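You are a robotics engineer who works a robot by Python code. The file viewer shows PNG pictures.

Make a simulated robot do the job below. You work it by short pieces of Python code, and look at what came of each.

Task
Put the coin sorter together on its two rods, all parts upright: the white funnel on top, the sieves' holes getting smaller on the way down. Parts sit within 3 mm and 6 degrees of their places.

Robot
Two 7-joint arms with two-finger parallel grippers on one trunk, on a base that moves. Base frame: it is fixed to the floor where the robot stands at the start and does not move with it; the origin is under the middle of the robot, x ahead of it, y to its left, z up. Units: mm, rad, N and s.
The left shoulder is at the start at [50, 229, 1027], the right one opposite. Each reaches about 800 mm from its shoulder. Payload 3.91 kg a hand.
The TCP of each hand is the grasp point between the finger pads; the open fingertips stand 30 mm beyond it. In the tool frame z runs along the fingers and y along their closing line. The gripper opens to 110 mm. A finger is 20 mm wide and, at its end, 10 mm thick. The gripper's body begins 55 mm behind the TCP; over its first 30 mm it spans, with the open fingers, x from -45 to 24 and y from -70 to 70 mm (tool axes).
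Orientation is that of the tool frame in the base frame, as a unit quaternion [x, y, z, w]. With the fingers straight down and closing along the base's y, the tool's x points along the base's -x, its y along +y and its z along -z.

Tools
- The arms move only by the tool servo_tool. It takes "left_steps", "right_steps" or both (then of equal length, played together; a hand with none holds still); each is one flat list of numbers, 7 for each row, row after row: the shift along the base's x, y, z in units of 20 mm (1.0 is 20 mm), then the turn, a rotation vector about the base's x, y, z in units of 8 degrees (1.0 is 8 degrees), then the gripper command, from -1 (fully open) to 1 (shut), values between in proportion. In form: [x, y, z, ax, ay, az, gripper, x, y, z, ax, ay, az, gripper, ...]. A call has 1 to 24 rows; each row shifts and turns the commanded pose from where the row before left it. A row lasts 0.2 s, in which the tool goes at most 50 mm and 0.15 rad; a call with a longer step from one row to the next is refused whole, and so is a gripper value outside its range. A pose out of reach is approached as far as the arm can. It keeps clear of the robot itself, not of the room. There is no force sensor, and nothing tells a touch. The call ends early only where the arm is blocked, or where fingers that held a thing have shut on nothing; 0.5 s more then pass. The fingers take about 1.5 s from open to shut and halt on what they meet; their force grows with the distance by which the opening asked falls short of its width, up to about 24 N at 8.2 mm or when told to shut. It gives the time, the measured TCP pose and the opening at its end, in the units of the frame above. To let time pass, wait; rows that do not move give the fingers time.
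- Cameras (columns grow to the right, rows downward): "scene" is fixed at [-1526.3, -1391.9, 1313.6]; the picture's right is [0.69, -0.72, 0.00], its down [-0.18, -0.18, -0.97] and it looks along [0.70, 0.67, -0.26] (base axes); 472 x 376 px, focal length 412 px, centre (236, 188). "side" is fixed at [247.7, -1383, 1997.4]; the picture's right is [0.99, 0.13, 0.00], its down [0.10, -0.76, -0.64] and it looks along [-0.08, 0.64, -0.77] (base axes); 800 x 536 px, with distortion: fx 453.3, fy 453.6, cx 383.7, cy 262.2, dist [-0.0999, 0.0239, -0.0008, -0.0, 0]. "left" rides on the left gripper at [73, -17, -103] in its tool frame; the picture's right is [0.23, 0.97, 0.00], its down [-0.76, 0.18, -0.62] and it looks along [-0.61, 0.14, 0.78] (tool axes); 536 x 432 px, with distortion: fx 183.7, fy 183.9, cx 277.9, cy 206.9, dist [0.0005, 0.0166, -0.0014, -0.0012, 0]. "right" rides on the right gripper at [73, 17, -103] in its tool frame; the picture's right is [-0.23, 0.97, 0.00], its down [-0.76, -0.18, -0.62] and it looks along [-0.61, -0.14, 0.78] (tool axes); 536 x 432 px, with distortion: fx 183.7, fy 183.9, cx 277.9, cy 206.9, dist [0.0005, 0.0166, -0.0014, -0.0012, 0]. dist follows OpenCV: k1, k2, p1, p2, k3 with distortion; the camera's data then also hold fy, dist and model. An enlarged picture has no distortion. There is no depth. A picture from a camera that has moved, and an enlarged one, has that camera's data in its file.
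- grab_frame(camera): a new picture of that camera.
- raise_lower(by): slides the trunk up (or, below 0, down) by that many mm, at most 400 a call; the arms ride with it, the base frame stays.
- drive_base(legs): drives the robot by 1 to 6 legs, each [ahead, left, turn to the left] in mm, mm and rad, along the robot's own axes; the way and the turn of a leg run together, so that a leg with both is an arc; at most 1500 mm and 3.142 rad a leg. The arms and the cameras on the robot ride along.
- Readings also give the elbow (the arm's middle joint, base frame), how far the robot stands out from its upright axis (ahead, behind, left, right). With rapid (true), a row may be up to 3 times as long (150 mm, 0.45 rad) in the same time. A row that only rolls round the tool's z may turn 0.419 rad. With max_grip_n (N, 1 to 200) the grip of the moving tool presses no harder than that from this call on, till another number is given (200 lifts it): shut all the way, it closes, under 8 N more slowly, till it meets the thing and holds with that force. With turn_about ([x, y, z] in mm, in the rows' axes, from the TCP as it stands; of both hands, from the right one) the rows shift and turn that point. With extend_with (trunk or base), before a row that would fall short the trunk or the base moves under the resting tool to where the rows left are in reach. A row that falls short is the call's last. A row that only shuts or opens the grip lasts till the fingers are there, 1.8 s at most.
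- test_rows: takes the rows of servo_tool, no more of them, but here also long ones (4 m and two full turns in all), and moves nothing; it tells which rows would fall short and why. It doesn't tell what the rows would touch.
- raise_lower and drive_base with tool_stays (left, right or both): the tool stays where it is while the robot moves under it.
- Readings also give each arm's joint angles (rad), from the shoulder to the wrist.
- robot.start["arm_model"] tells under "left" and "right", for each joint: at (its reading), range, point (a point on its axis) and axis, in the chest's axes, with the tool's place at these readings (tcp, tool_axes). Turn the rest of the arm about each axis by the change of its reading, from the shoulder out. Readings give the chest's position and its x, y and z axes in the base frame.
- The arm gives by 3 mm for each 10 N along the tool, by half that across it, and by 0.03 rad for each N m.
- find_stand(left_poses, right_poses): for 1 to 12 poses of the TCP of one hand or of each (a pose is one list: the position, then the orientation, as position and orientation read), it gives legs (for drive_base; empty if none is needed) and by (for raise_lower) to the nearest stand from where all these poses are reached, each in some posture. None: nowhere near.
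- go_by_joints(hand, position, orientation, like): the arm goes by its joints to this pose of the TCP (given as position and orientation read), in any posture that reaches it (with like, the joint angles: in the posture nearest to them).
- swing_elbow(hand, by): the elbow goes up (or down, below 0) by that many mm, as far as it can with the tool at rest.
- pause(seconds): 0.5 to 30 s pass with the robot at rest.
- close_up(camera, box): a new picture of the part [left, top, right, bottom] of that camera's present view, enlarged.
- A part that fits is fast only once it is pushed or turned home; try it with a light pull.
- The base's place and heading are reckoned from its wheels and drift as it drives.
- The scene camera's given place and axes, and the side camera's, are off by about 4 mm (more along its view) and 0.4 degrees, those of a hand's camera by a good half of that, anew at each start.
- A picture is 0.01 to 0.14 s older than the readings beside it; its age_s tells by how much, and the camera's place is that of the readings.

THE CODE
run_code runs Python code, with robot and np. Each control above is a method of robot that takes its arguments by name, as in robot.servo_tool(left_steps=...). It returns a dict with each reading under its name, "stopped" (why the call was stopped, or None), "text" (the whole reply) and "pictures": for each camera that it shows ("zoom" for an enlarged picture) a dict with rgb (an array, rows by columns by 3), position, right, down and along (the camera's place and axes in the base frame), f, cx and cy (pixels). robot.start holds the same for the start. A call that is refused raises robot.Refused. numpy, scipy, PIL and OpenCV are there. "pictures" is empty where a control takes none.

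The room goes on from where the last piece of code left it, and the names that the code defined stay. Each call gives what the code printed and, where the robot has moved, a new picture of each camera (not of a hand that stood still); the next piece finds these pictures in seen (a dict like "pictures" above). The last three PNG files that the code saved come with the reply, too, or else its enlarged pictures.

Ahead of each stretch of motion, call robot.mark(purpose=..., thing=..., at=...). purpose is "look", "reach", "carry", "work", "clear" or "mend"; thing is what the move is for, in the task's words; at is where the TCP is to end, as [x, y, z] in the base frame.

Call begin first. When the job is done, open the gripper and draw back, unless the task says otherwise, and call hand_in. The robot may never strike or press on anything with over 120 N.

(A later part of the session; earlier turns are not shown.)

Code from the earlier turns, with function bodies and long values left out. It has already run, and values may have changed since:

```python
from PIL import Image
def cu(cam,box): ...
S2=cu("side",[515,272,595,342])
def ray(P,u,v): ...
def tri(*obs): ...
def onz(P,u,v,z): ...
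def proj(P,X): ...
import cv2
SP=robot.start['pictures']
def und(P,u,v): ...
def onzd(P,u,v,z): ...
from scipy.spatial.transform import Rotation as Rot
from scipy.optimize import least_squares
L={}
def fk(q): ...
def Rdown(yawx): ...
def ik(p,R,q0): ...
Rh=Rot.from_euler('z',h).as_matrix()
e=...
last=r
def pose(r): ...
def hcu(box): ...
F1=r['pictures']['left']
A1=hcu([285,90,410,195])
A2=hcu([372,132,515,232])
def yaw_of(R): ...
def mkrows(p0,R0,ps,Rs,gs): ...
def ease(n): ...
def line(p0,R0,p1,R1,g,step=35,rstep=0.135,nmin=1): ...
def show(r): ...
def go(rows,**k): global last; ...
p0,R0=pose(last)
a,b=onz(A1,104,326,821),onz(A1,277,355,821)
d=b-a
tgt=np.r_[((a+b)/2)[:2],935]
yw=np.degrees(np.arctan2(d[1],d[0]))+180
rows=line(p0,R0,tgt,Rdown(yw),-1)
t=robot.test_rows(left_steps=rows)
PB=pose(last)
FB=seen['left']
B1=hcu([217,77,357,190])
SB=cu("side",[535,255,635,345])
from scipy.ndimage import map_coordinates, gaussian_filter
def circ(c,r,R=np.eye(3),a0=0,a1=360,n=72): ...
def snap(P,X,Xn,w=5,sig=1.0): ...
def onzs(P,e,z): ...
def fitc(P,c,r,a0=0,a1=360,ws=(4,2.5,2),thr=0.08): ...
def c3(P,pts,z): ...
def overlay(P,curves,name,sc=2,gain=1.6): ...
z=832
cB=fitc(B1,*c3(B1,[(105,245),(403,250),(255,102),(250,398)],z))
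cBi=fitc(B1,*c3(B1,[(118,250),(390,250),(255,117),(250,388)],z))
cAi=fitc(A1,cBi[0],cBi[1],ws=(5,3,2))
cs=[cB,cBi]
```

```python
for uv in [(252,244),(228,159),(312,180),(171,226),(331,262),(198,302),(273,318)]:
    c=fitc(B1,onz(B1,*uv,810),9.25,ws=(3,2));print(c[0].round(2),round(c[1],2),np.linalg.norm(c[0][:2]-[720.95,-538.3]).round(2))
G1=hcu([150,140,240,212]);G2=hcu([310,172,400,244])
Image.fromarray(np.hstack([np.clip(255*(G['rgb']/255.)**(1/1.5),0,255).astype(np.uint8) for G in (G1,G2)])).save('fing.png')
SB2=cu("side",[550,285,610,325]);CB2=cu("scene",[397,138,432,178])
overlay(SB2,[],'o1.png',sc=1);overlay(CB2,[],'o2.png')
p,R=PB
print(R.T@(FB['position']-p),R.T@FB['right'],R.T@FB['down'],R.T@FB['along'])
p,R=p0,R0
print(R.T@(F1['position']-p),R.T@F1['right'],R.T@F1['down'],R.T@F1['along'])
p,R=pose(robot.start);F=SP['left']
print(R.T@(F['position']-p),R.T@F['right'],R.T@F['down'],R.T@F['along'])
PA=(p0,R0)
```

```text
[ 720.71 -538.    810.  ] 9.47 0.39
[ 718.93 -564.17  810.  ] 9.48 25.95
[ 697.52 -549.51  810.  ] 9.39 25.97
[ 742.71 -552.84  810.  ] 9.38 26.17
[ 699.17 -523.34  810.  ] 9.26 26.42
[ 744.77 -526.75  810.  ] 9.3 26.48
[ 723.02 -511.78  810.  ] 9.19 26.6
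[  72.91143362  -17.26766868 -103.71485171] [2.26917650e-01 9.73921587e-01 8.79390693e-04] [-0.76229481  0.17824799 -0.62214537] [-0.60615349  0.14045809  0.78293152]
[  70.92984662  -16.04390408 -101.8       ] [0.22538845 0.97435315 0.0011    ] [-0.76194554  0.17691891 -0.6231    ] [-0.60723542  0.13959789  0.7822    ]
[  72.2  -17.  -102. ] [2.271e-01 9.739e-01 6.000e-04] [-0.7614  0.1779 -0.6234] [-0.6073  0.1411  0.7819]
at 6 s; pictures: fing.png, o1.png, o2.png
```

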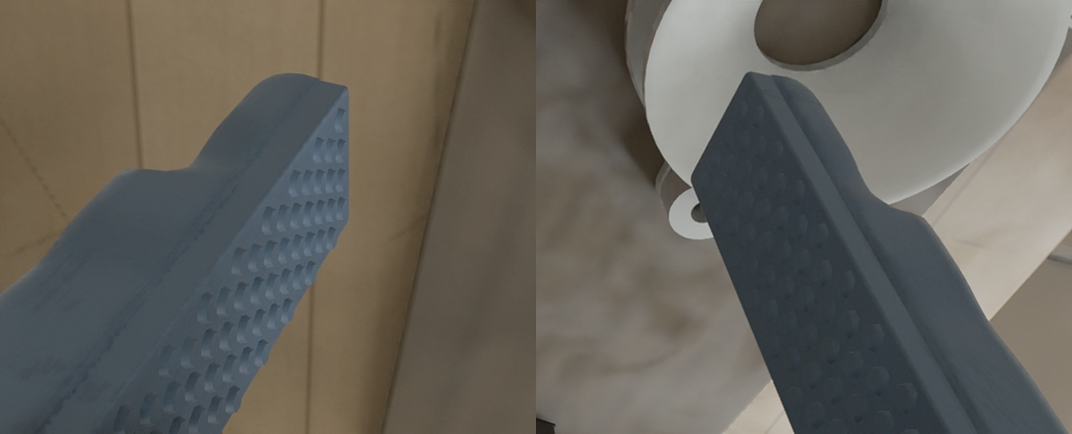

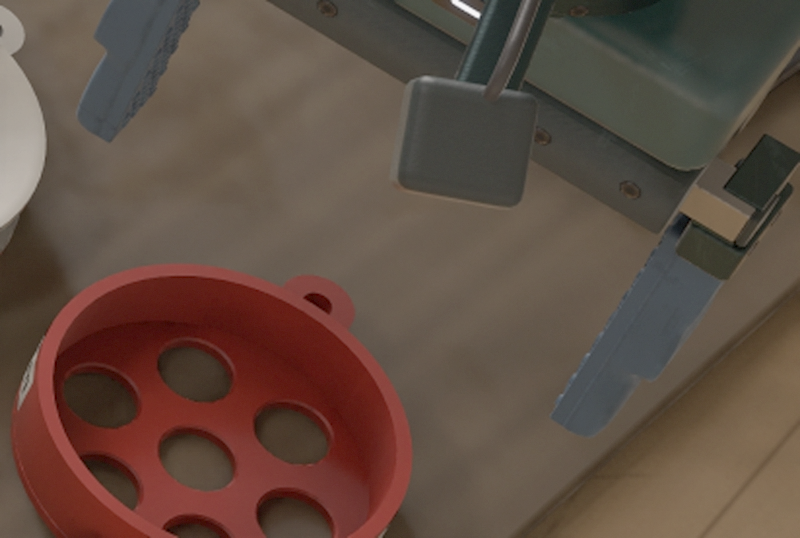

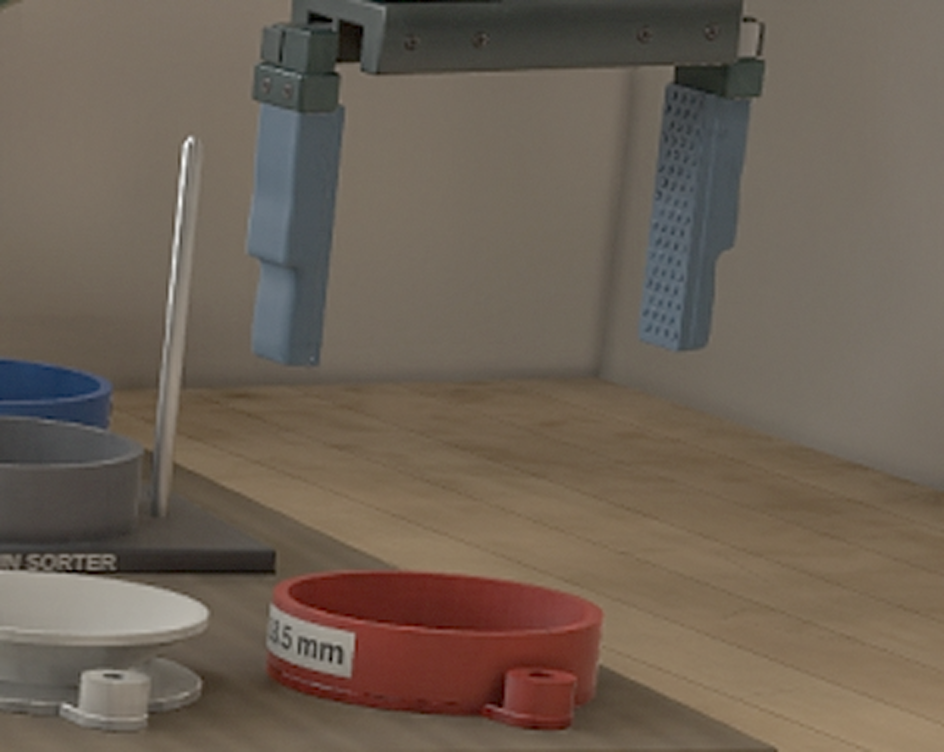

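```python
def Rcam(P):
    U,_,Vt=np.linalg.svd(np.array([P['right'],P['down'],P['along']]).T);return U@Vt
Rm=Rot.from_matrix([pose(robot.start)[1].T@Rcam(SP['left']),PA[1].T@Rcam(F1),PB[1].T@Rcam(FB)]).mean().as_matrix()
tm=np.array([72.6,-16.9,-102.7])
def repose(P,t,R):
    Q=dict(P);Q['position']=np.array(t,float);Q['right'],Q['down'],Q['along']=R.T;return Q
for G,uvs,y in [(G1,[(349,86),(349,222),(130,375)],-55),(G2,[(212,71),(155,180),(410,430)],55)]:
    for uv in uvs:
        o,d=ray(repose(G,tm,Rm),*uv);print(y,(o+d*(y-o[1])/d[1]).round(1),(o+d*(30-o[2])/d[2]).round(1))
print('tips by fixed cams',tri((SB2,110,143),(CB2,319/2,366/2)),tri((SB2,552,418),(CB2,668/2,350/2)))
print('red lug by fixed cams',tri((SB,227,436),(CB2,537/2,675/2)))
# full model of the sieve; origin at the lug tops' height
def curves(dm,holes=True):
    Ro,Ri,Hr,rl,rh,zf,rp,rs=dm
    C=[((0,0,Hr),Ro,96),((0,0,Hr),Ri,96),((53,0,0),rh,24),((53,0,0),rl,36),((-53,0,0),rh,24),((-53,0,0),rl,36)]
    if holes: C+=[((0,0,zf),rs,24)]+[((rp*np.cos(a),rp*np.sin(a),zf),rs,24) for a in np.radians(30+60*np.arange(6))]
    return C
def pts(C,da=0): return np.vstack([circ(c,r,a0=da,a1=360+da,n=n) for c,r,n in C])
def xf(x,X): return X@Rot.from_rotvec(x[3:6]).as_matrix().T+x[:3]
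dm=np.array([43.9,40.25,11,9,3.5,-10,26.1,9.25])
def fitpose(P,x,C,ws=(4,2.5,1.5,1.5),thr=.12,mask=None,prior=None):
    X,Xn=pts(C),pts(C,.5);x=np.array(x,float)
    for w in ws:
        e,n,g=snap(P,xf(x,X),xf(x,Xn),w);k=g>thr
        if mask is not None:k&=mask(X,e)
        f=lambda y:np.r_[((proj(P,xf(y,X[k]))-e[k])*n[k]).sum(1),prior(y) if prior else []]
        s=least_squares(f,x,loss='cauchy',f_scale=max(.3,w/6),x_scale=[1,1,1,.02,.02,.02]);x=s.x
    return x,np.median(abs(s.fun)),(e,n,k)
def desc(x):
    R=Rot.from_rotvec(x[3:6]).as_matrix();return x[:3].round(2),round(float(yaw_of(R)),2),R[:,2].round(4)
def x0(c,yaw): return np.r_[c,0,0,np.radians(yaw)]
xB,e1,EB=fitpose(B1,x0([720.97,-538.2,821],55.7),curves(dm));print(desc(xB),e1)
xA,e2,EA=fitpose(A1,x0([724.05,-541.25,821],55.6),curves(dm));print(desc(xA),e2)
xS,e3,ES=fitpose(S2,x0(L['red'][0],53.6),curves(dm));print(desc(xS),e3)
views=[B1,A1,S2];xs=[xB,xA,xS]
for it in range(3):
    Es=[fitpose(P,x,curves(dm),ws=(1.5,))[2] for P,x in zip(views,xs)]
    def f(y):
        X=pts(curves(y[:8]));return np.concatenate([((proj(P,xf(y[8+6*i:14+6*i],X[k]))-e[k])*n[k]).sum(1) for i,(P,(e,n,k)) in enumerate(zip(views,Es))])
    s=least_squares(f,np.r_[dm,np.concatenate(xs)],loss='cauchy',f_scale=.3,x_scale='jac');dm=s.x[:8];xs=list(s.x[8:].reshape(-1,6))
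print(dm.round(2),np.median(abs(s.fun)));[print(desc(x)) for x in xs]
```

```text
-55 [  7.1 -55.   30. ] [  7.1 -55.   30. ]
-55 [-12.6 -55.   29.9] [-12.7 -55.   30. ]
-55 [  7.8 -55.  -30.9] [-47.1 -87.3  30. ]
55 [ 8.2 55.  27.3] [ 6.9 56.5 30. ]
55 [-10.7  55.   26.9] [-12.7  56.7  30. ]
55 [  8.3  55.  -36.2] [-55.6 126.5  30. ]
tips by fixed cams (array([ 665.9, -545.3,  910.9]), [3.8, 3.8]) (array([ 755.5, -609.8,  911.2]), [2.9, 2.9])
red lug by fixed cams (array([ 679.7, -610.3,  828.5]), [3.3, 3.3])
(array([ 720.88, -538.46,  820.89]), 55.62, array([-0.0025, -0.0069,  1.    ])) 0.26037560574606294
(array([ 723.32, -541.6 ,  820.95]), 55.95, array([-0.0065, -0.002 ,  1.    ])) 0.2533717124699683
(array([ 713.74, -558.44,  821.23]), 53.88, array([-0.0041, -0.007 ,  1.    ])) 0.25713892309818726
[ 44.07  40.37  10.04   9.02   3.48 -10.61  26.38   9.17] 0.02513726863827311
(array([ 720.91, -538.4 ,  821.43]), 55.69, array([0.0014, 0.0011, 1.    ]))
(array([ 723.53, -541.57,  821.36]), 55.73, array([ 0.    , -0.0017,  1.    ]))
(array([ 714.4 , -557.26,  820.35]), 53.86, array([-0.0014, -0.0023,  1.    ]))
at 6 s; pictures: none, as the robot has not moved
```

```python
tc=np.array([74.3,-17.4,-100.8])
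def best(r,P=None):
    """tool pose from the TCP reading and the camera's reading, averaged"""
    p,R=pose(r);P=P or r['pictures']['left']
    R2=Rcam(P)@Rm.T;Ra=Rot.from_matrix([R,R2]).mean().as_matrix()
    return (p+P['position']-Ra@tm)/2,Ra
def gcmd(w): return 1-2*w/110
LOG=[]
_go=go
def go(rows,**k):
    r=_go(rows,**k);LOG.append((np.array(rows).reshape(-1,7),best(r),r['left_joint angles'],r['chest position']));print('best',best(r)[0].round(1));return r
pb,Rb=best(last);TB=(pb,Rb);print(pb)
tgt=np.array([720.3,-540.0,842.5])
robot.mark(purpose="reach",thing="red sieve (18.5 mm holes)",at=tgt.tolist())
go(line(pb,Rb,tgt,Rdown(235.7),gcmd(100),step=22))
TC=best(last)
H1=hcu([190,85,380,238])
x,e,_=fitpose(repose(H1,tc,Rm),np.r_[0,0,21.5,np.pi,0,0],curves(dm),ws=(10,6,4,2.5,1.5));print(desc(x),e)
overlay(repose(H1,tc,Rm),[xf(x,pts(curves(dm)))],'o1.png')
overlay(cu("scene",[392,155,427,185]),[],'o2.png')
```

```text
Traceback (most recent call last):
  File "code14", line 13, in <module>
    pb,Rb=best(last);TB=(pb,Rb);print(pb)
          ~~~~^^^^^^
  File "code14", line 5, in best
    p,R=pose(r);P=P or r['pictures']['left']
                       ~~~~~~~~~~~~~^^^^^^^^
KeyError: 'left'
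at 6 s; pictures: none, as the robot has not moved
```

```python
def best(r,P=None):
    p,R=pose(r);P=P or robot.grab_frame(camera='left')['pictures']['left']
    R2=Rcam(P)@Rm.T;Ra=Rot.from_matrix([R,R2]).mean().as_matrix()
    return (p+P['position']-Ra@tm)/2,Ra
def go(rows,**k):
    global cur
    r=_go(rows,**k);cur=best(r);LOG.append((np.array(rows).reshape(-1,7),cur,r['left_joint angles'],r['chest position']));print('best',cur[0].round(1),round(yaw_of(cur[1]),2),cur[1][:,2].round(4));return r
pb,Rb=best(last,FB);TB=(pb,Rb);print(pb)
tgt=np.array([720.3,-540.0,842.5])
robot.mark(purpose="reach",thing="red sieve (18.5 mm holes)",at=tgt.tolist())
go(line(pb,Rb,tgt,Rdown(235.7),gcmd(100),step=22))
TC=cur
H1=hcu([190,85,380,238])
x,e,_=fitpose(repose(H1,tc,Rm),np.r_[0,0,21.5,np.pi,0,0],curves(dm),ws=(10,6,4,2.5,1.5));print(desc(x),e)
overlay(repose(H1,tc,Rm),[xf(x,pts(curves(dm)))],'o1.png')
overlay(cu("scene",[392,155,427,185]),[],'o2.png')
```

```text
[ 724.94653829 -542.85108009  933.99075363]
stopped None p [ 721.1 -540.2  840.3] yaw 235.54 z [ 2.7e-03 -8.0e-04 -1.0e+00] gap 100.1 q [1.812, 0.475, -1.918, 1.468, -1.33, 1.363, -0.59] elbow(a,l,z) [ 701.  254. 1090.] chest [229.2, -327.8, 1026.3] [228.3, -326.6, -0.65]
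best [ 721.7 -539.9  841. ] 235.56 [ 1.5e-03 -9.0e-04 -1.0e+00]
(array([-1.59, -1.57, 18.38]), 358.41, array([-0.0878, -0.026 , -0.9958])) 0.5861905530079843
at 8 s; pictures: scene, left, side, o1.png, o2.png
```

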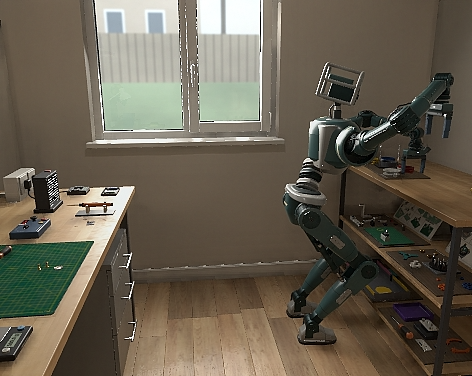

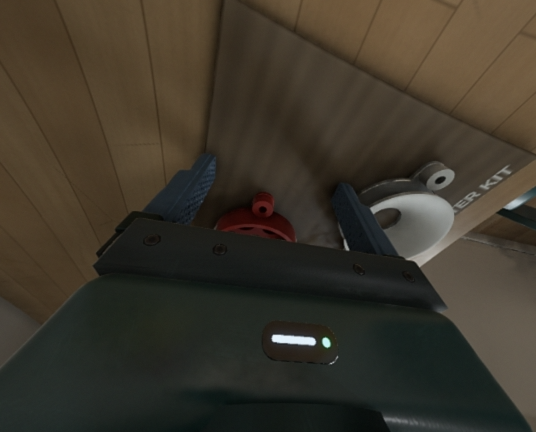

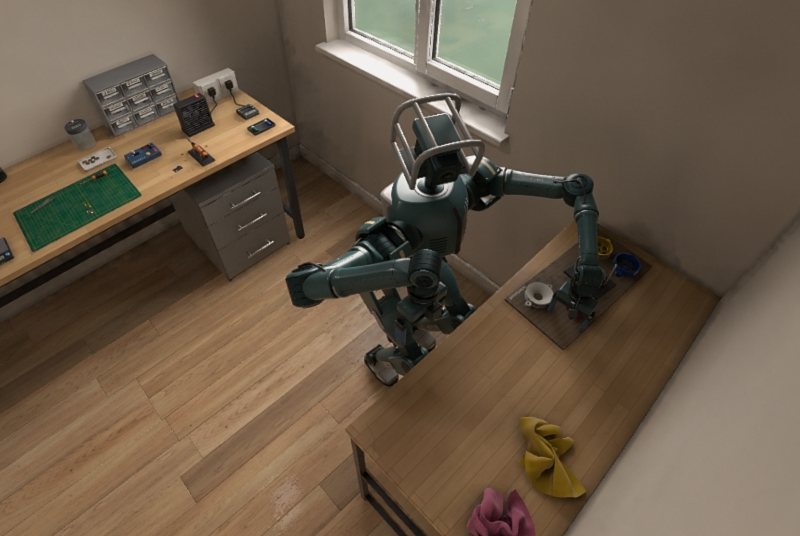

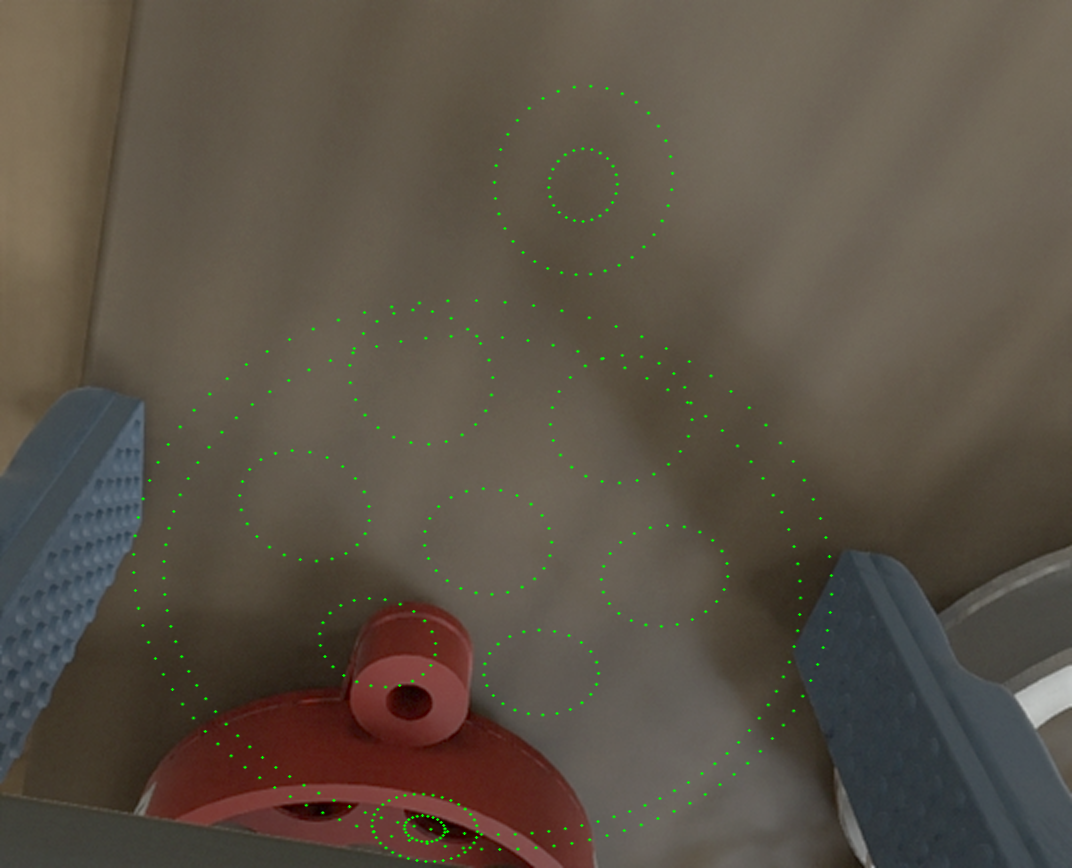

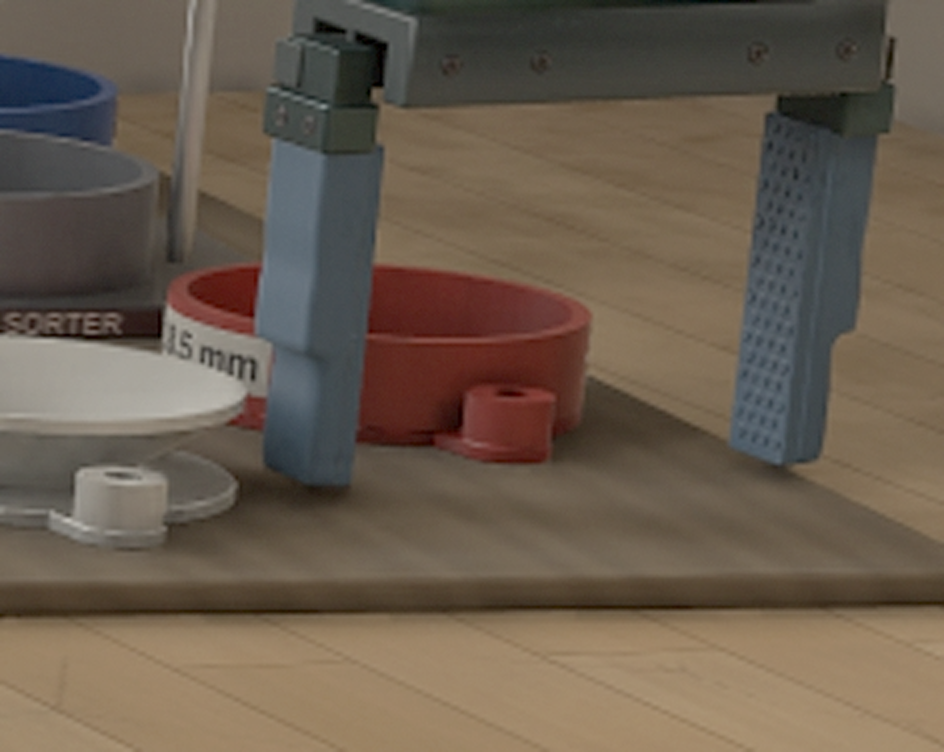

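```python
SD=cu("side",[535,255,635,345]);CD=cu("scene",[360,135,440,190]);H2=hcu([205,175,305,255])
Pq=repose(H2,TC[0]+TC[1]@tc,TC[1]@Rm)
print(onz(repose(H1,TC[0]+TC[1]@tc,TC[1]@Rm),204,351,820.5),onz(repose(H1,tc,Rm),204,351,20.5))
overlay(SD,[],'o1.png',sc=1);overlay(CD,[],'o2.png');overlay(H2,[],'o3.png',sc=1)
```

```text
[ 742.7 -523.3  820.5] [-25.5  -7.8  20.5]
at 8 s; pictures: o1.png, o2.png, o3.png
```

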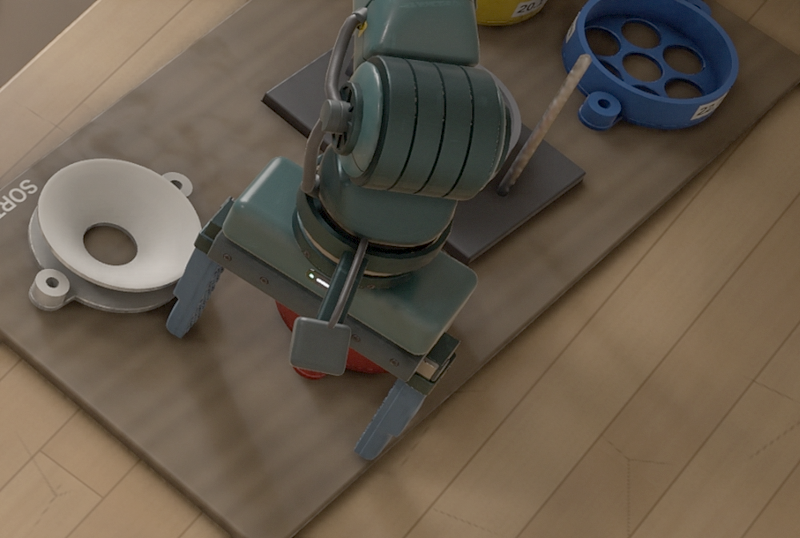

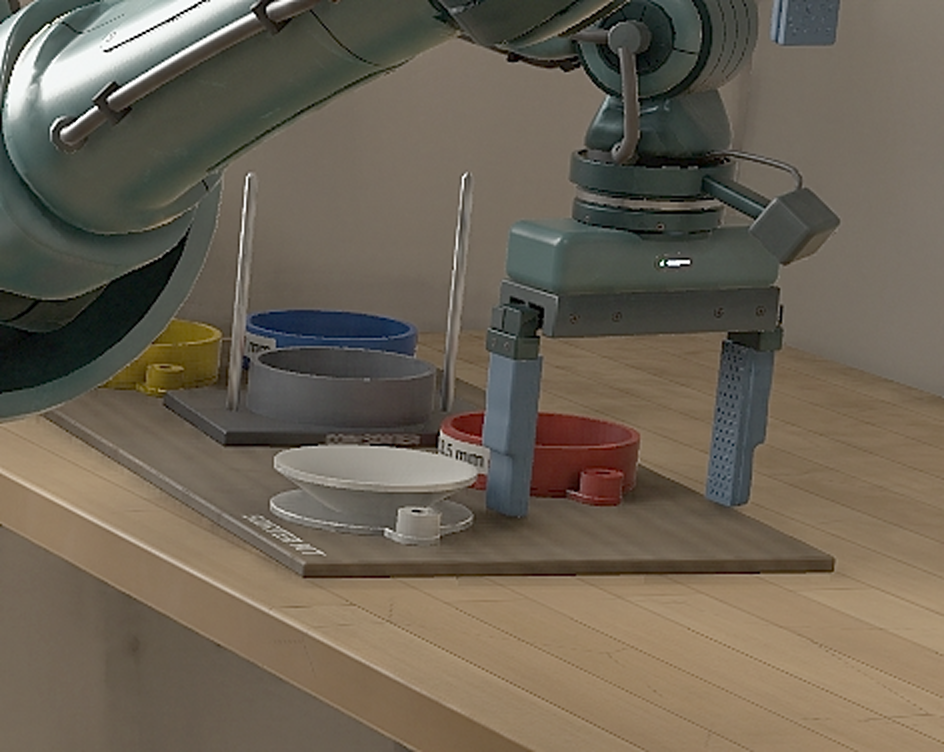

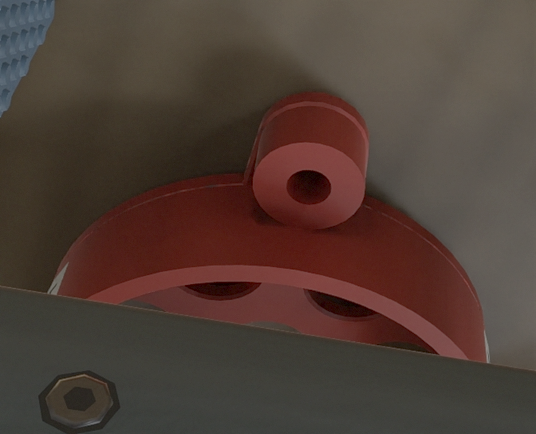

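```python
def world(P,T): return repose(P,T[0]+T[1]@tc,T[1]@Rm)
def tool(P): return repose(P,tc,Rm)
def vis_mask(P):
    """points not hidden by the gripper's body"""
    Q=tool(P)
    def m(X,e):
        d=np.array(Q['along'])+np.outer((e[:,0]-Q['cx'])/Q['f'],Q['right'])+np.outer((e[:,1]-Q['cy'])/Q['f'],Q['down'])
        return d[:,0]/d[:,2]>slope+.02
    return m
o,d=ray(tool(H2),0,286);slope=d[0]/d[2];o,d=ray(tool(H2),535,370);print(slope,d[0]/d[2])
Pq=world(H2,TC)
cl=fitc(Pq,onz(Pq,309,186,820.5),3.5);print(cl)
cr=c3(Pq,[(90,298),(160,273),(250,264),(370,290),(465,356)],830.5);print(cr)
d=cr[0]-cl[0];yw=np.degrees(np.arctan2(d[1],d[0]));print(yw,np.hypot(*d[:2]))
c=cl[0]+53*np.r_[d[:2]/np.hypot(*d[:2]),0]
x,e,_=fitpose(Pq,x0(c,yw),curves(dm,False),mask=vis_mask(H2),prior=lambda y:y[3:5]*500);print(desc(x),e)
xr=x
overlay(Pq,[xf(x,pts(curves(dm)))],'o1.png')
TA=best({'left_position':PA[0],'left_orientation':Rot.from_matrix(PA[1]).as_quat()},F1)
A2w=world(A2,TA);A1w=world(A1,TA)
for n,uv,z in [('rodA base',(229,126),816),('rodB base',(97,264),816),('rodA top',(397,231),934),('rodB top',(205,386),934),('corner',(184,61),816),('corner',(12,259),816),('corner',(317,123),816)]:print(n,onz(A2w,*uv,z))
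print('far lug',xf(x,np.array([[53,0,0],[62,0,0.]])))
for nm,uv in [('tipB',(583,57)),('corner',(583,173))]: print(nm,SB['rgb'].shape,SB['cx'],SD['cx'])
a=cv2.cvtColor(SB['rgb'],7);b=cv2.cvtColor(SD['rgb'],7)
Image.fromarray(np.hstack([cv2.resize(I[40:210,520:620],None,fx=4,fy=4) for I in (SB['rgb'],SD['rgb'])])).save('o2.png')
```

```text
-1.1025005635001897 -1.1025260973692421
(array([ 742.56153393, -523.23771743,  820.5       ]), np.float64(3.542992196744504), np.float64(0.00130350847578109), 72)
(array([ 770.95587113, -480.9412104 ,  830.5       ]), np.float64(42.326402494250395))
56.125891828859416 50.94342835720265
(array([ 772.77, -478.34,  819.09]), 55.96, array([ 0.e+00, -1.e-04,  1.e+00])) 0.23002814940408323
rodA base [ 785.1 -317.7  816. ]
rodB base [ 858.9 -392.5  816. ]
rodA top [ 783.7 -316.9  934. ]
rodB top [ 857.5 -393.1  934. ]
corner [ 732.1 -342.7  816. ]
corner [ 831.5 -444.   816. ]
corner [ 804.  -270.9  816. ]
far lug [[ 802.44113623 -434.4182829   819.09138231]
 [ 807.47908066 -426.96046044  819.0915736 ]]
tipB (538, 800, 3) -793.5 -793.5
corner (538, 800, 3) -793.5 -793.5
at 8 s; pictures: o1.png, o2.png
```

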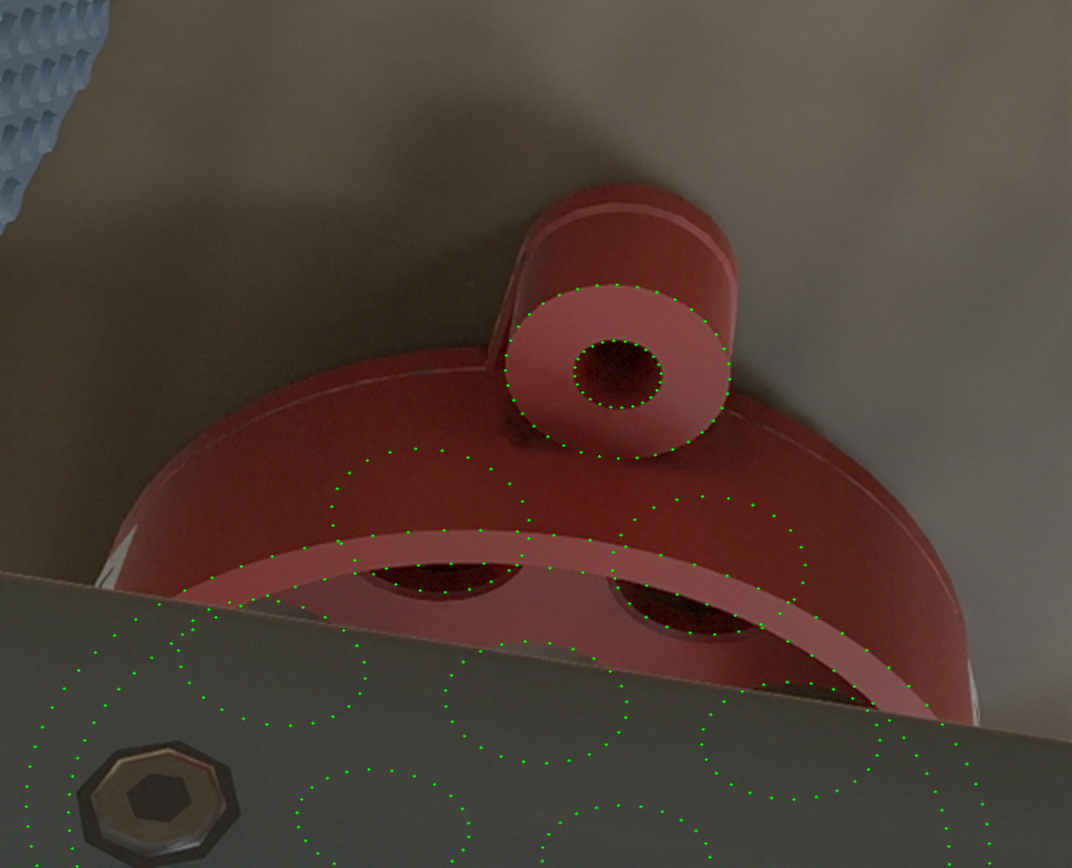

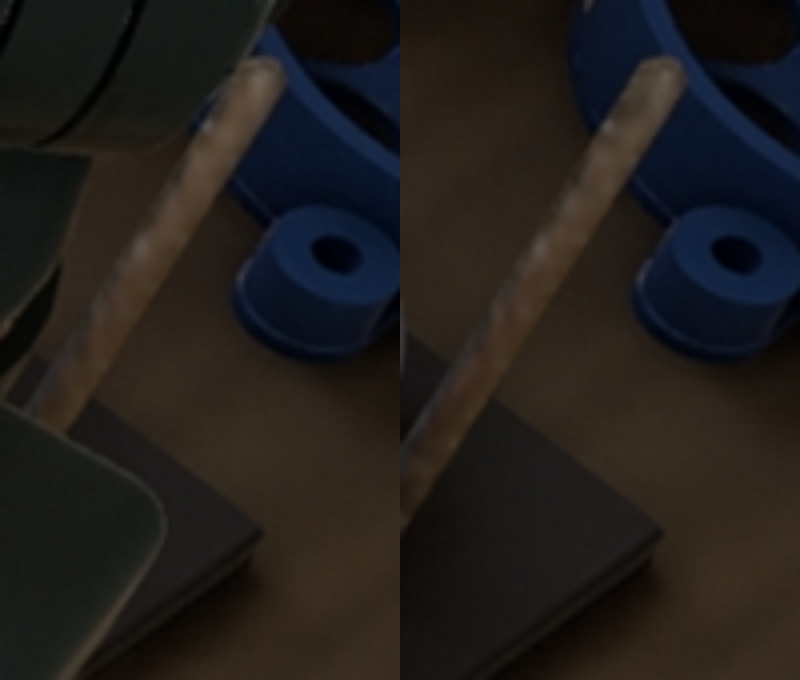

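```python
tgt=np.array([772.8,-478.3,841.5])
robot.mark(purpose="reach",thing="red sieve (18.5 mm holes)",at=tgt.tolist())
go(line(*cur,tgt,Rdown(235.96),gcmd(100),step=20))
TD=cur
def inhand(z=21.5,C=None,ws=(10,6,4,2.5,1.5),x=None,name='o1.png'):
    C=C or curves(dm);H=hcu([190,85,380,238])
    x,e,_=fitpose(tool(H),np.r_[0,0,z,np.pi,0,0] if x is None else x,C,ws=ws,mask=vis_mask(H));print('in hand',desc(x),round(e,3))
    if name: overlay(tool(H),[xf(x,pts(C))],name)
    return x,H
xh,H3=inhand()
```

```text
stopped None p [ 772.7 -478.8  842.6] yaw 235.95 z [-0.0063  0.0034 -1.    ] gap 100.1 q [1.841, 0.654, -1.958, 1.497, -1.332, 1.375, -0.735] elbow(a,l,z) [ 671.  299. 1087.] chest [229.2, -327.9, 1026.0] [228.3, -326.6, -0.65]
best [ 773.  -478.7  842.7] 235.97 [-0.0066  0.0037 -1.    ]
in hand (array([ 0.13, -0.17, 23.86]), 0.02, array([ 0.0019,  0.0065, -1.    ])) 0.235
at 9 s; pictures: scene, left, side, o1.png
```

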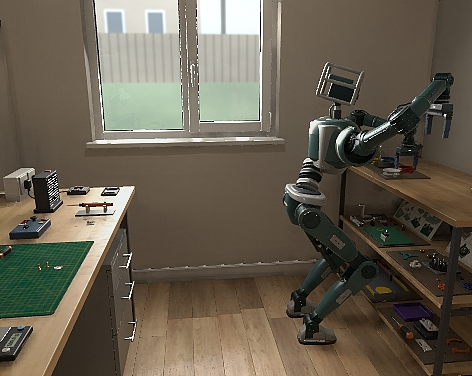

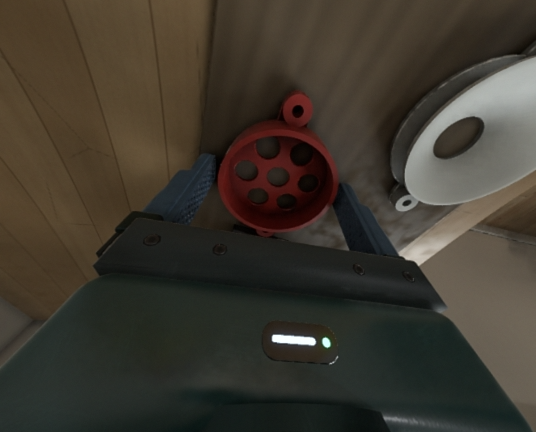

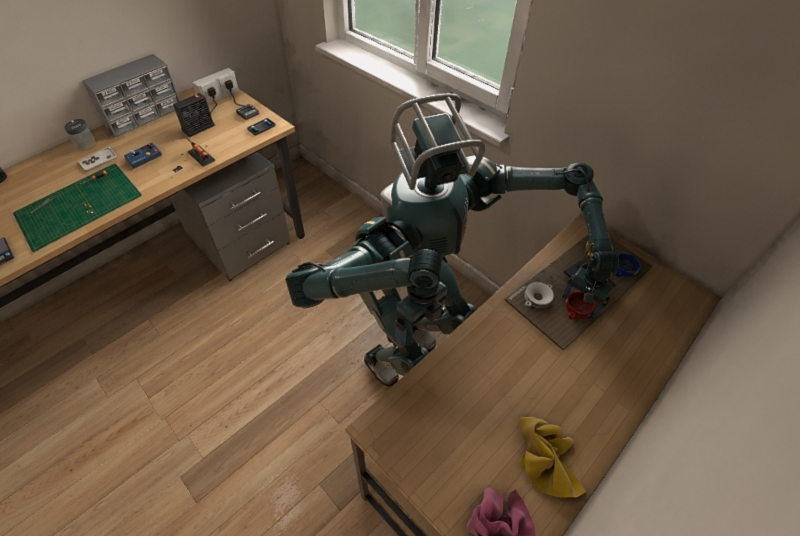

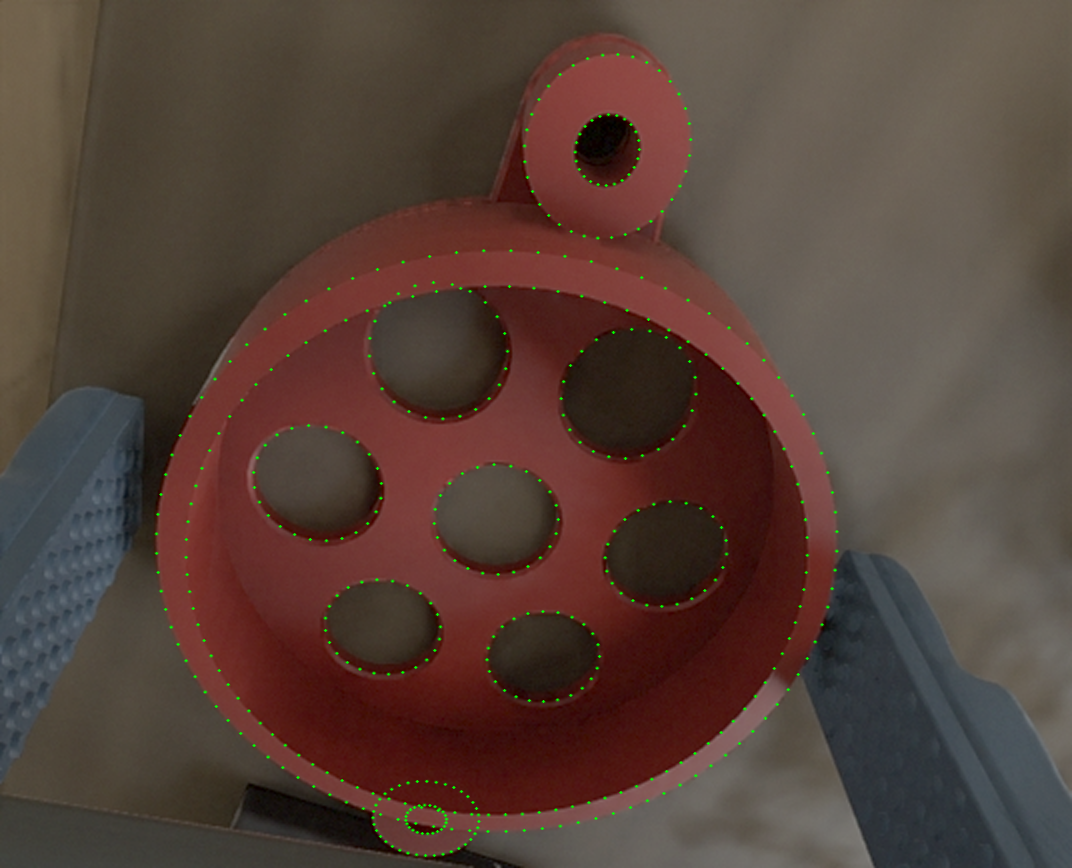

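```python
go([0,0,0,0,0,0,1])
xh,H4=inhand(x=xh,ws=(4,2.5,1.5),name=None)
def smooth(t): t=np.clip(t,0,1);return t*t*(3-2*t)
def curve(p0,R0,wps,R1,g,rad=25,step=32,rstep=.14,rspan=(.1,.95),gfun=None):
    """polyline with rounded corners; the turn is spread over rspan of the time"""
    W=[np.array(p0,float)]+[np.array(w,float) for w in wps];Q=[W[0]]
    for a,b,c in zip(W,W[1:],W[2:]):
        r1=min(rad,np.linalg.norm(b-a)*(1 if a is W[0] else .5));r2=min(rad,np.linalg.norm(c-b)*(1 if c is W[-1] else .5))
        s=b+(a-b)/np.linalg.norm(a-b)*r1;e=b+(c-b)/np.linalg.norm(c-b)*r2
        Q+=[(1-t)**2*s+2*t*(1-t)*b+t*t*e for t in np.linspace(0,1,15)]
    Q=np.array(Q+[W[-1]]);S=np.r_[0,np.cumsum(np.linalg.norm(np.diff(Q,axis=0),axis=1)+1e-9)]
    rv=Rot.from_matrix(R1@R0.T).as_rotvec()
    for n in range(3,25):
        s=ease(n);t=np.arange(1,n+1)/n;u=np.clip((t-rspan[0])/(rspan[1]-rspan[0]),0,1);u=.5*u+.5*smooth(u)
        if np.diff(np.r_[0,s]).max()*S[-1]<=step and np.diff(np.r_[0,u]).max()*np.linalg.norm(rv)<=rstep:break
    ps=np.c_[[np.interp(s*S[-1],S,Q[:,i]) for i in range(3)]].T;Rs=[Rot.from_rotvec(rv*a).as_matrix()@R0 for a in u]
    return mkrows(np.array(p0),R0,ps,Rs,[g]*n if gfun is None else [gfun(a) for a in t]),ps,Rs
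SC=np.array([821.3,-355.0]);SY=314.4
if 83<last['left_finger_gap']<90 and abs(xh[0])<3:
    p=cur[0]
    rows,ps,Rs=curve(*cur,[[p[0],p[1],995],[*SC,988]],Rdown(SY),1,rad=55)
    print(np.c_[ps,[yaw_of(R) for R in Rs]].round());print(robot.test_rows(left_steps=rows)['text'])
    robot.mark(purpose="carry",thing="red sieve (18.5 mm holes)",at=[*SC.tolist(),880.])
    go(rows);TE=cur
    xh,H5=inhand(x=xh,ws=(4,2.5,1.5))
    CE=cu("scene",[368,135,408,175]);overlay(CE,[],'o2.png')
```

```text
stopped None p [ 772.7 -478.5  842.6] yaw 235.95 z [-0.0046  0.0044 -1.    ] gap 87.0 q [1.841, 0.654, -1.958, 1.497, -1.332, 1.377, -0.735] elbow(a,l,z) [ 671.  299. 1087.] chest [229.2, -327.8, 1026.0] [228.3, -326.6, -0.65]
best [ 773.1 -478.5  842.8] 235.98 [-0.0059  0.0045 -1.    ]
in hand (array([6.800e-01, 2.000e-02, 2.389e+01]), 0.06, array([ 0.0016,  0.0077, -1.    ])) 0.241
[[ 773. -478.  849.  236.]
 [ 773. -478.  864.  238.]
 [ 773. -478.  884.  242.]
 [ 773. -478.  904.  248.]
 [ 773. -478.  924.  254.]
 [ 773. -478.  944.  261.]
 [ 774. -475.  964.  268.]
 [ 778. -465.  981.  276.]
 [ 785. -449.  990.  284.]
 [ 792. -431.  992.  291.]
 [ 799. -412.  991.  298.]
 [ 806. -393.  990.  304.]
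 [ 814. -374.  989.  309.]
 [ 819. -361.  988.  314.]
 [ 821. -355.  988.  314.]]
every row is in reach
stopped None p [ 819.3 -353.5  987.2] yaw 314.35 z [ 0.0052  0.0021 -1.    ] gap 87.0 q [2.222, 0.922, -2.04, 1.508, -1.208, 1.663, 0.368] elbow(a,l,z) [ 588.  360. 1140.] chest [229.7, -327.4, 1025.9] [228.3, -326.6, -0.65]
best [ 819.6 -353.9  987. ] 314.39 [ 0.005   0.0019 -1.    ]
in hand (array([ 0.65,  0.03, 23.95]), 0.08, array([ 0.001 ,  0.0062, -1.    ])) 0.249
at 14 s; pictures: scene, left, side, o1.png, o2.png
```

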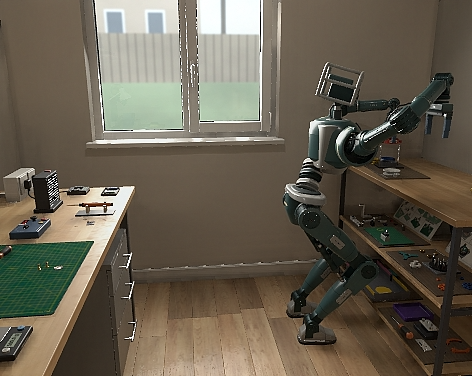

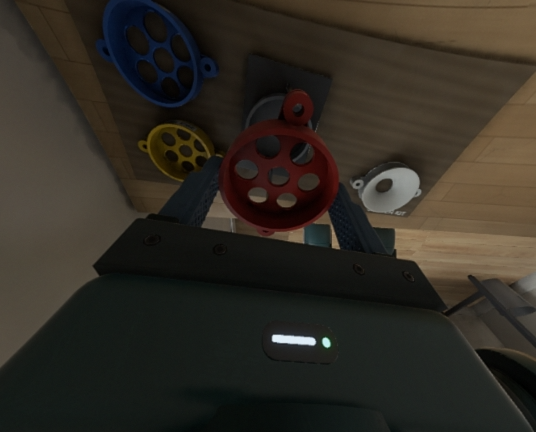

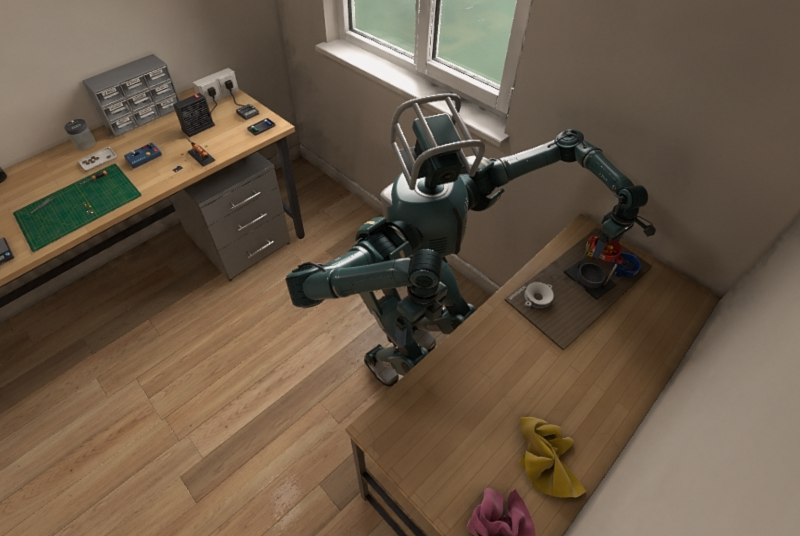

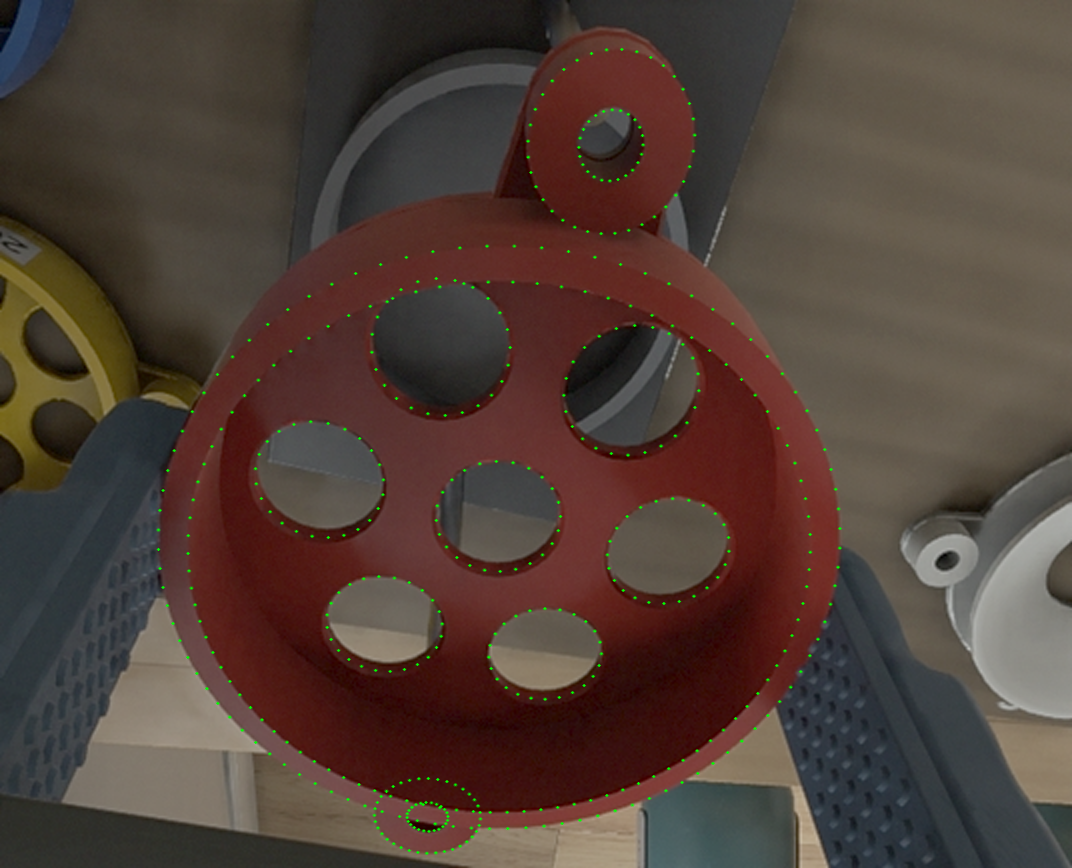

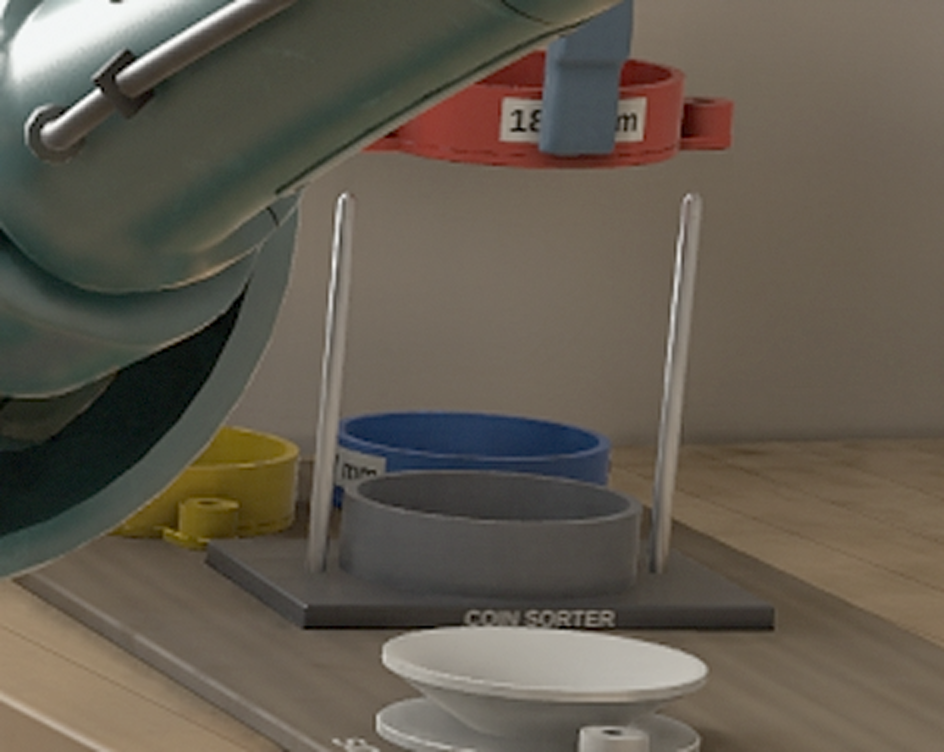

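```python
def avg(cam,box,n=3):
    Ps=[cu(cam,[int(v) for v in box]) for _ in range(n)];P=Ps[0];P['rgb']=np.mean([Q['rgb'] for Q in Ps],0);return P
E1=avg('left',[200,45,380,190]);Eb=hcu([85,0,225,113]);Ey=hcu([132,112,228,190]);Ew=hcu([343,152,433,225]);SE=avg("side",[560,225,650,305])
# base model: origin at plate top centre; x along the rods
def seg(a,b,n,d=0):
    t=np.linspace(.06,.94,n)+d;return np.array(a,float)+np.outer(t,np.array(b,float)-np.array(a,float))
def basepts(bd,camloc,d=0):
    Lx,Ly,Hc,Ro,Ri,rr=bd;X=[]
    X+=[circ((0,0,Hc),Ro,a0=d*50,a1=360+d*50,n=96),circ((0,0,Hc),Ri,a0=d*50,a1=360+d*50,n=96)]
    K=[(Lx,Ly,0),(-Lx,Ly,0),(-Lx,-Ly,0),(Lx,-Ly,0)]
    X+=[seg(K[i],K[(i+1)%4],40,d) for i in range(4)]
    for sx in(53,-53):
        v=camloc[:2]-[sx,0];nrm=np.r_[-v[1],v[0],0]/np.linalg.norm(v)
        for s in(1,-1):X.append(seg(np.r_[sx,0,5]+s*rr*nrm,np.r_[sx,0,112]+s*rr*nrm,30,d))
    return np.vstack(X)
def inv(x,X): return (X-x[:3])@Rot.from_rotvec(x[3:6]).as_matrix()
def fitbase(P,x,bd,ws=(5,3,2,1.5),thr=.12,mask=None,prior=None):
    x=np.array(x,float)
    for w in ws:
        cl=inv(x,P['position']);X,Xn=basepts(bd,cl),basepts(bd,cl,.005)
        e,n,g=snap(P,xf(x,X),xf(x,Xn),w);k=g>thr
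        if mask is not None:k&=mask(X,e)
        f=lambda y:np.r_[((proj(P,xf(y,X[k]))-e[k])*n[k]).sum(1),prior(y) if prior else []]
        s=least_squares(f,x,loss='cauchy',f_scale=max(.3,w/6),x_scale=[1,1,1,.02,.02,.02]);x=s.x
    return x,np.median(abs(s.fun)),(e,n,k)
def notcolour(P):
    hsv=cv2.cvtColor(cv2.GaussianBlur(P['rgb'].astype(np.uint8),(0,0),1),cv2.COLOR_RGB2HSV);M=cv2.dilate((hsv[...,1]>160).astype(np.uint8),np.ones((7,7)))
    return lambda X,e:map_coordinates(M,[e[:,1],e[:,0]],order=0,mode='nearest')==0
E1w=world(E1,TE)
for z in (838,840,842):print(c3(A2w,[(101,246),(262,185),(210,150),(145,277)],z),c3(world(H5,TE),[(156,120),(250,31),(200,47),(343,118)],z))
bd=np.array([71,50.5,24,44,40.3,3])
xb0=x0([*SC,816],SY-360)
overlay(E1w,[xf(xb0,basepts(bd,inv(xb0,E1w['position'])))],'o1.png',gain=2)
overlay(A2w,[xf(xb0,basepts(bd,inv(xb0,A2w['position'])))],'o2.png',gain=2)
overlay(SE,[],'o3.png',sc=1.5,gain=2)
```

```text
(array([ 821.65473283, -355.18848837,  838.        ]), np.float64(44.11405668646643)) (array([ 819.81980294, -354.06105379,  838.        ]), np.float64(43.74960764131246))
(array([ 819.84841164, -356.2913978 ,  840.        ]), np.float64(43.88324145373847)) (array([ 820.32942448, -354.38884659,  840.        ]), np.float64(43.3996457421693))
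(array([ 818.04209046, -357.39430723,  842.        ]), np.float64(43.65242622101197)) (array([ 820.83904603, -354.7166394 ,  842.        ]), np.float64(43.04968384288765))
at 14 s; pictures: o1.png, o2.png, o3.png
```

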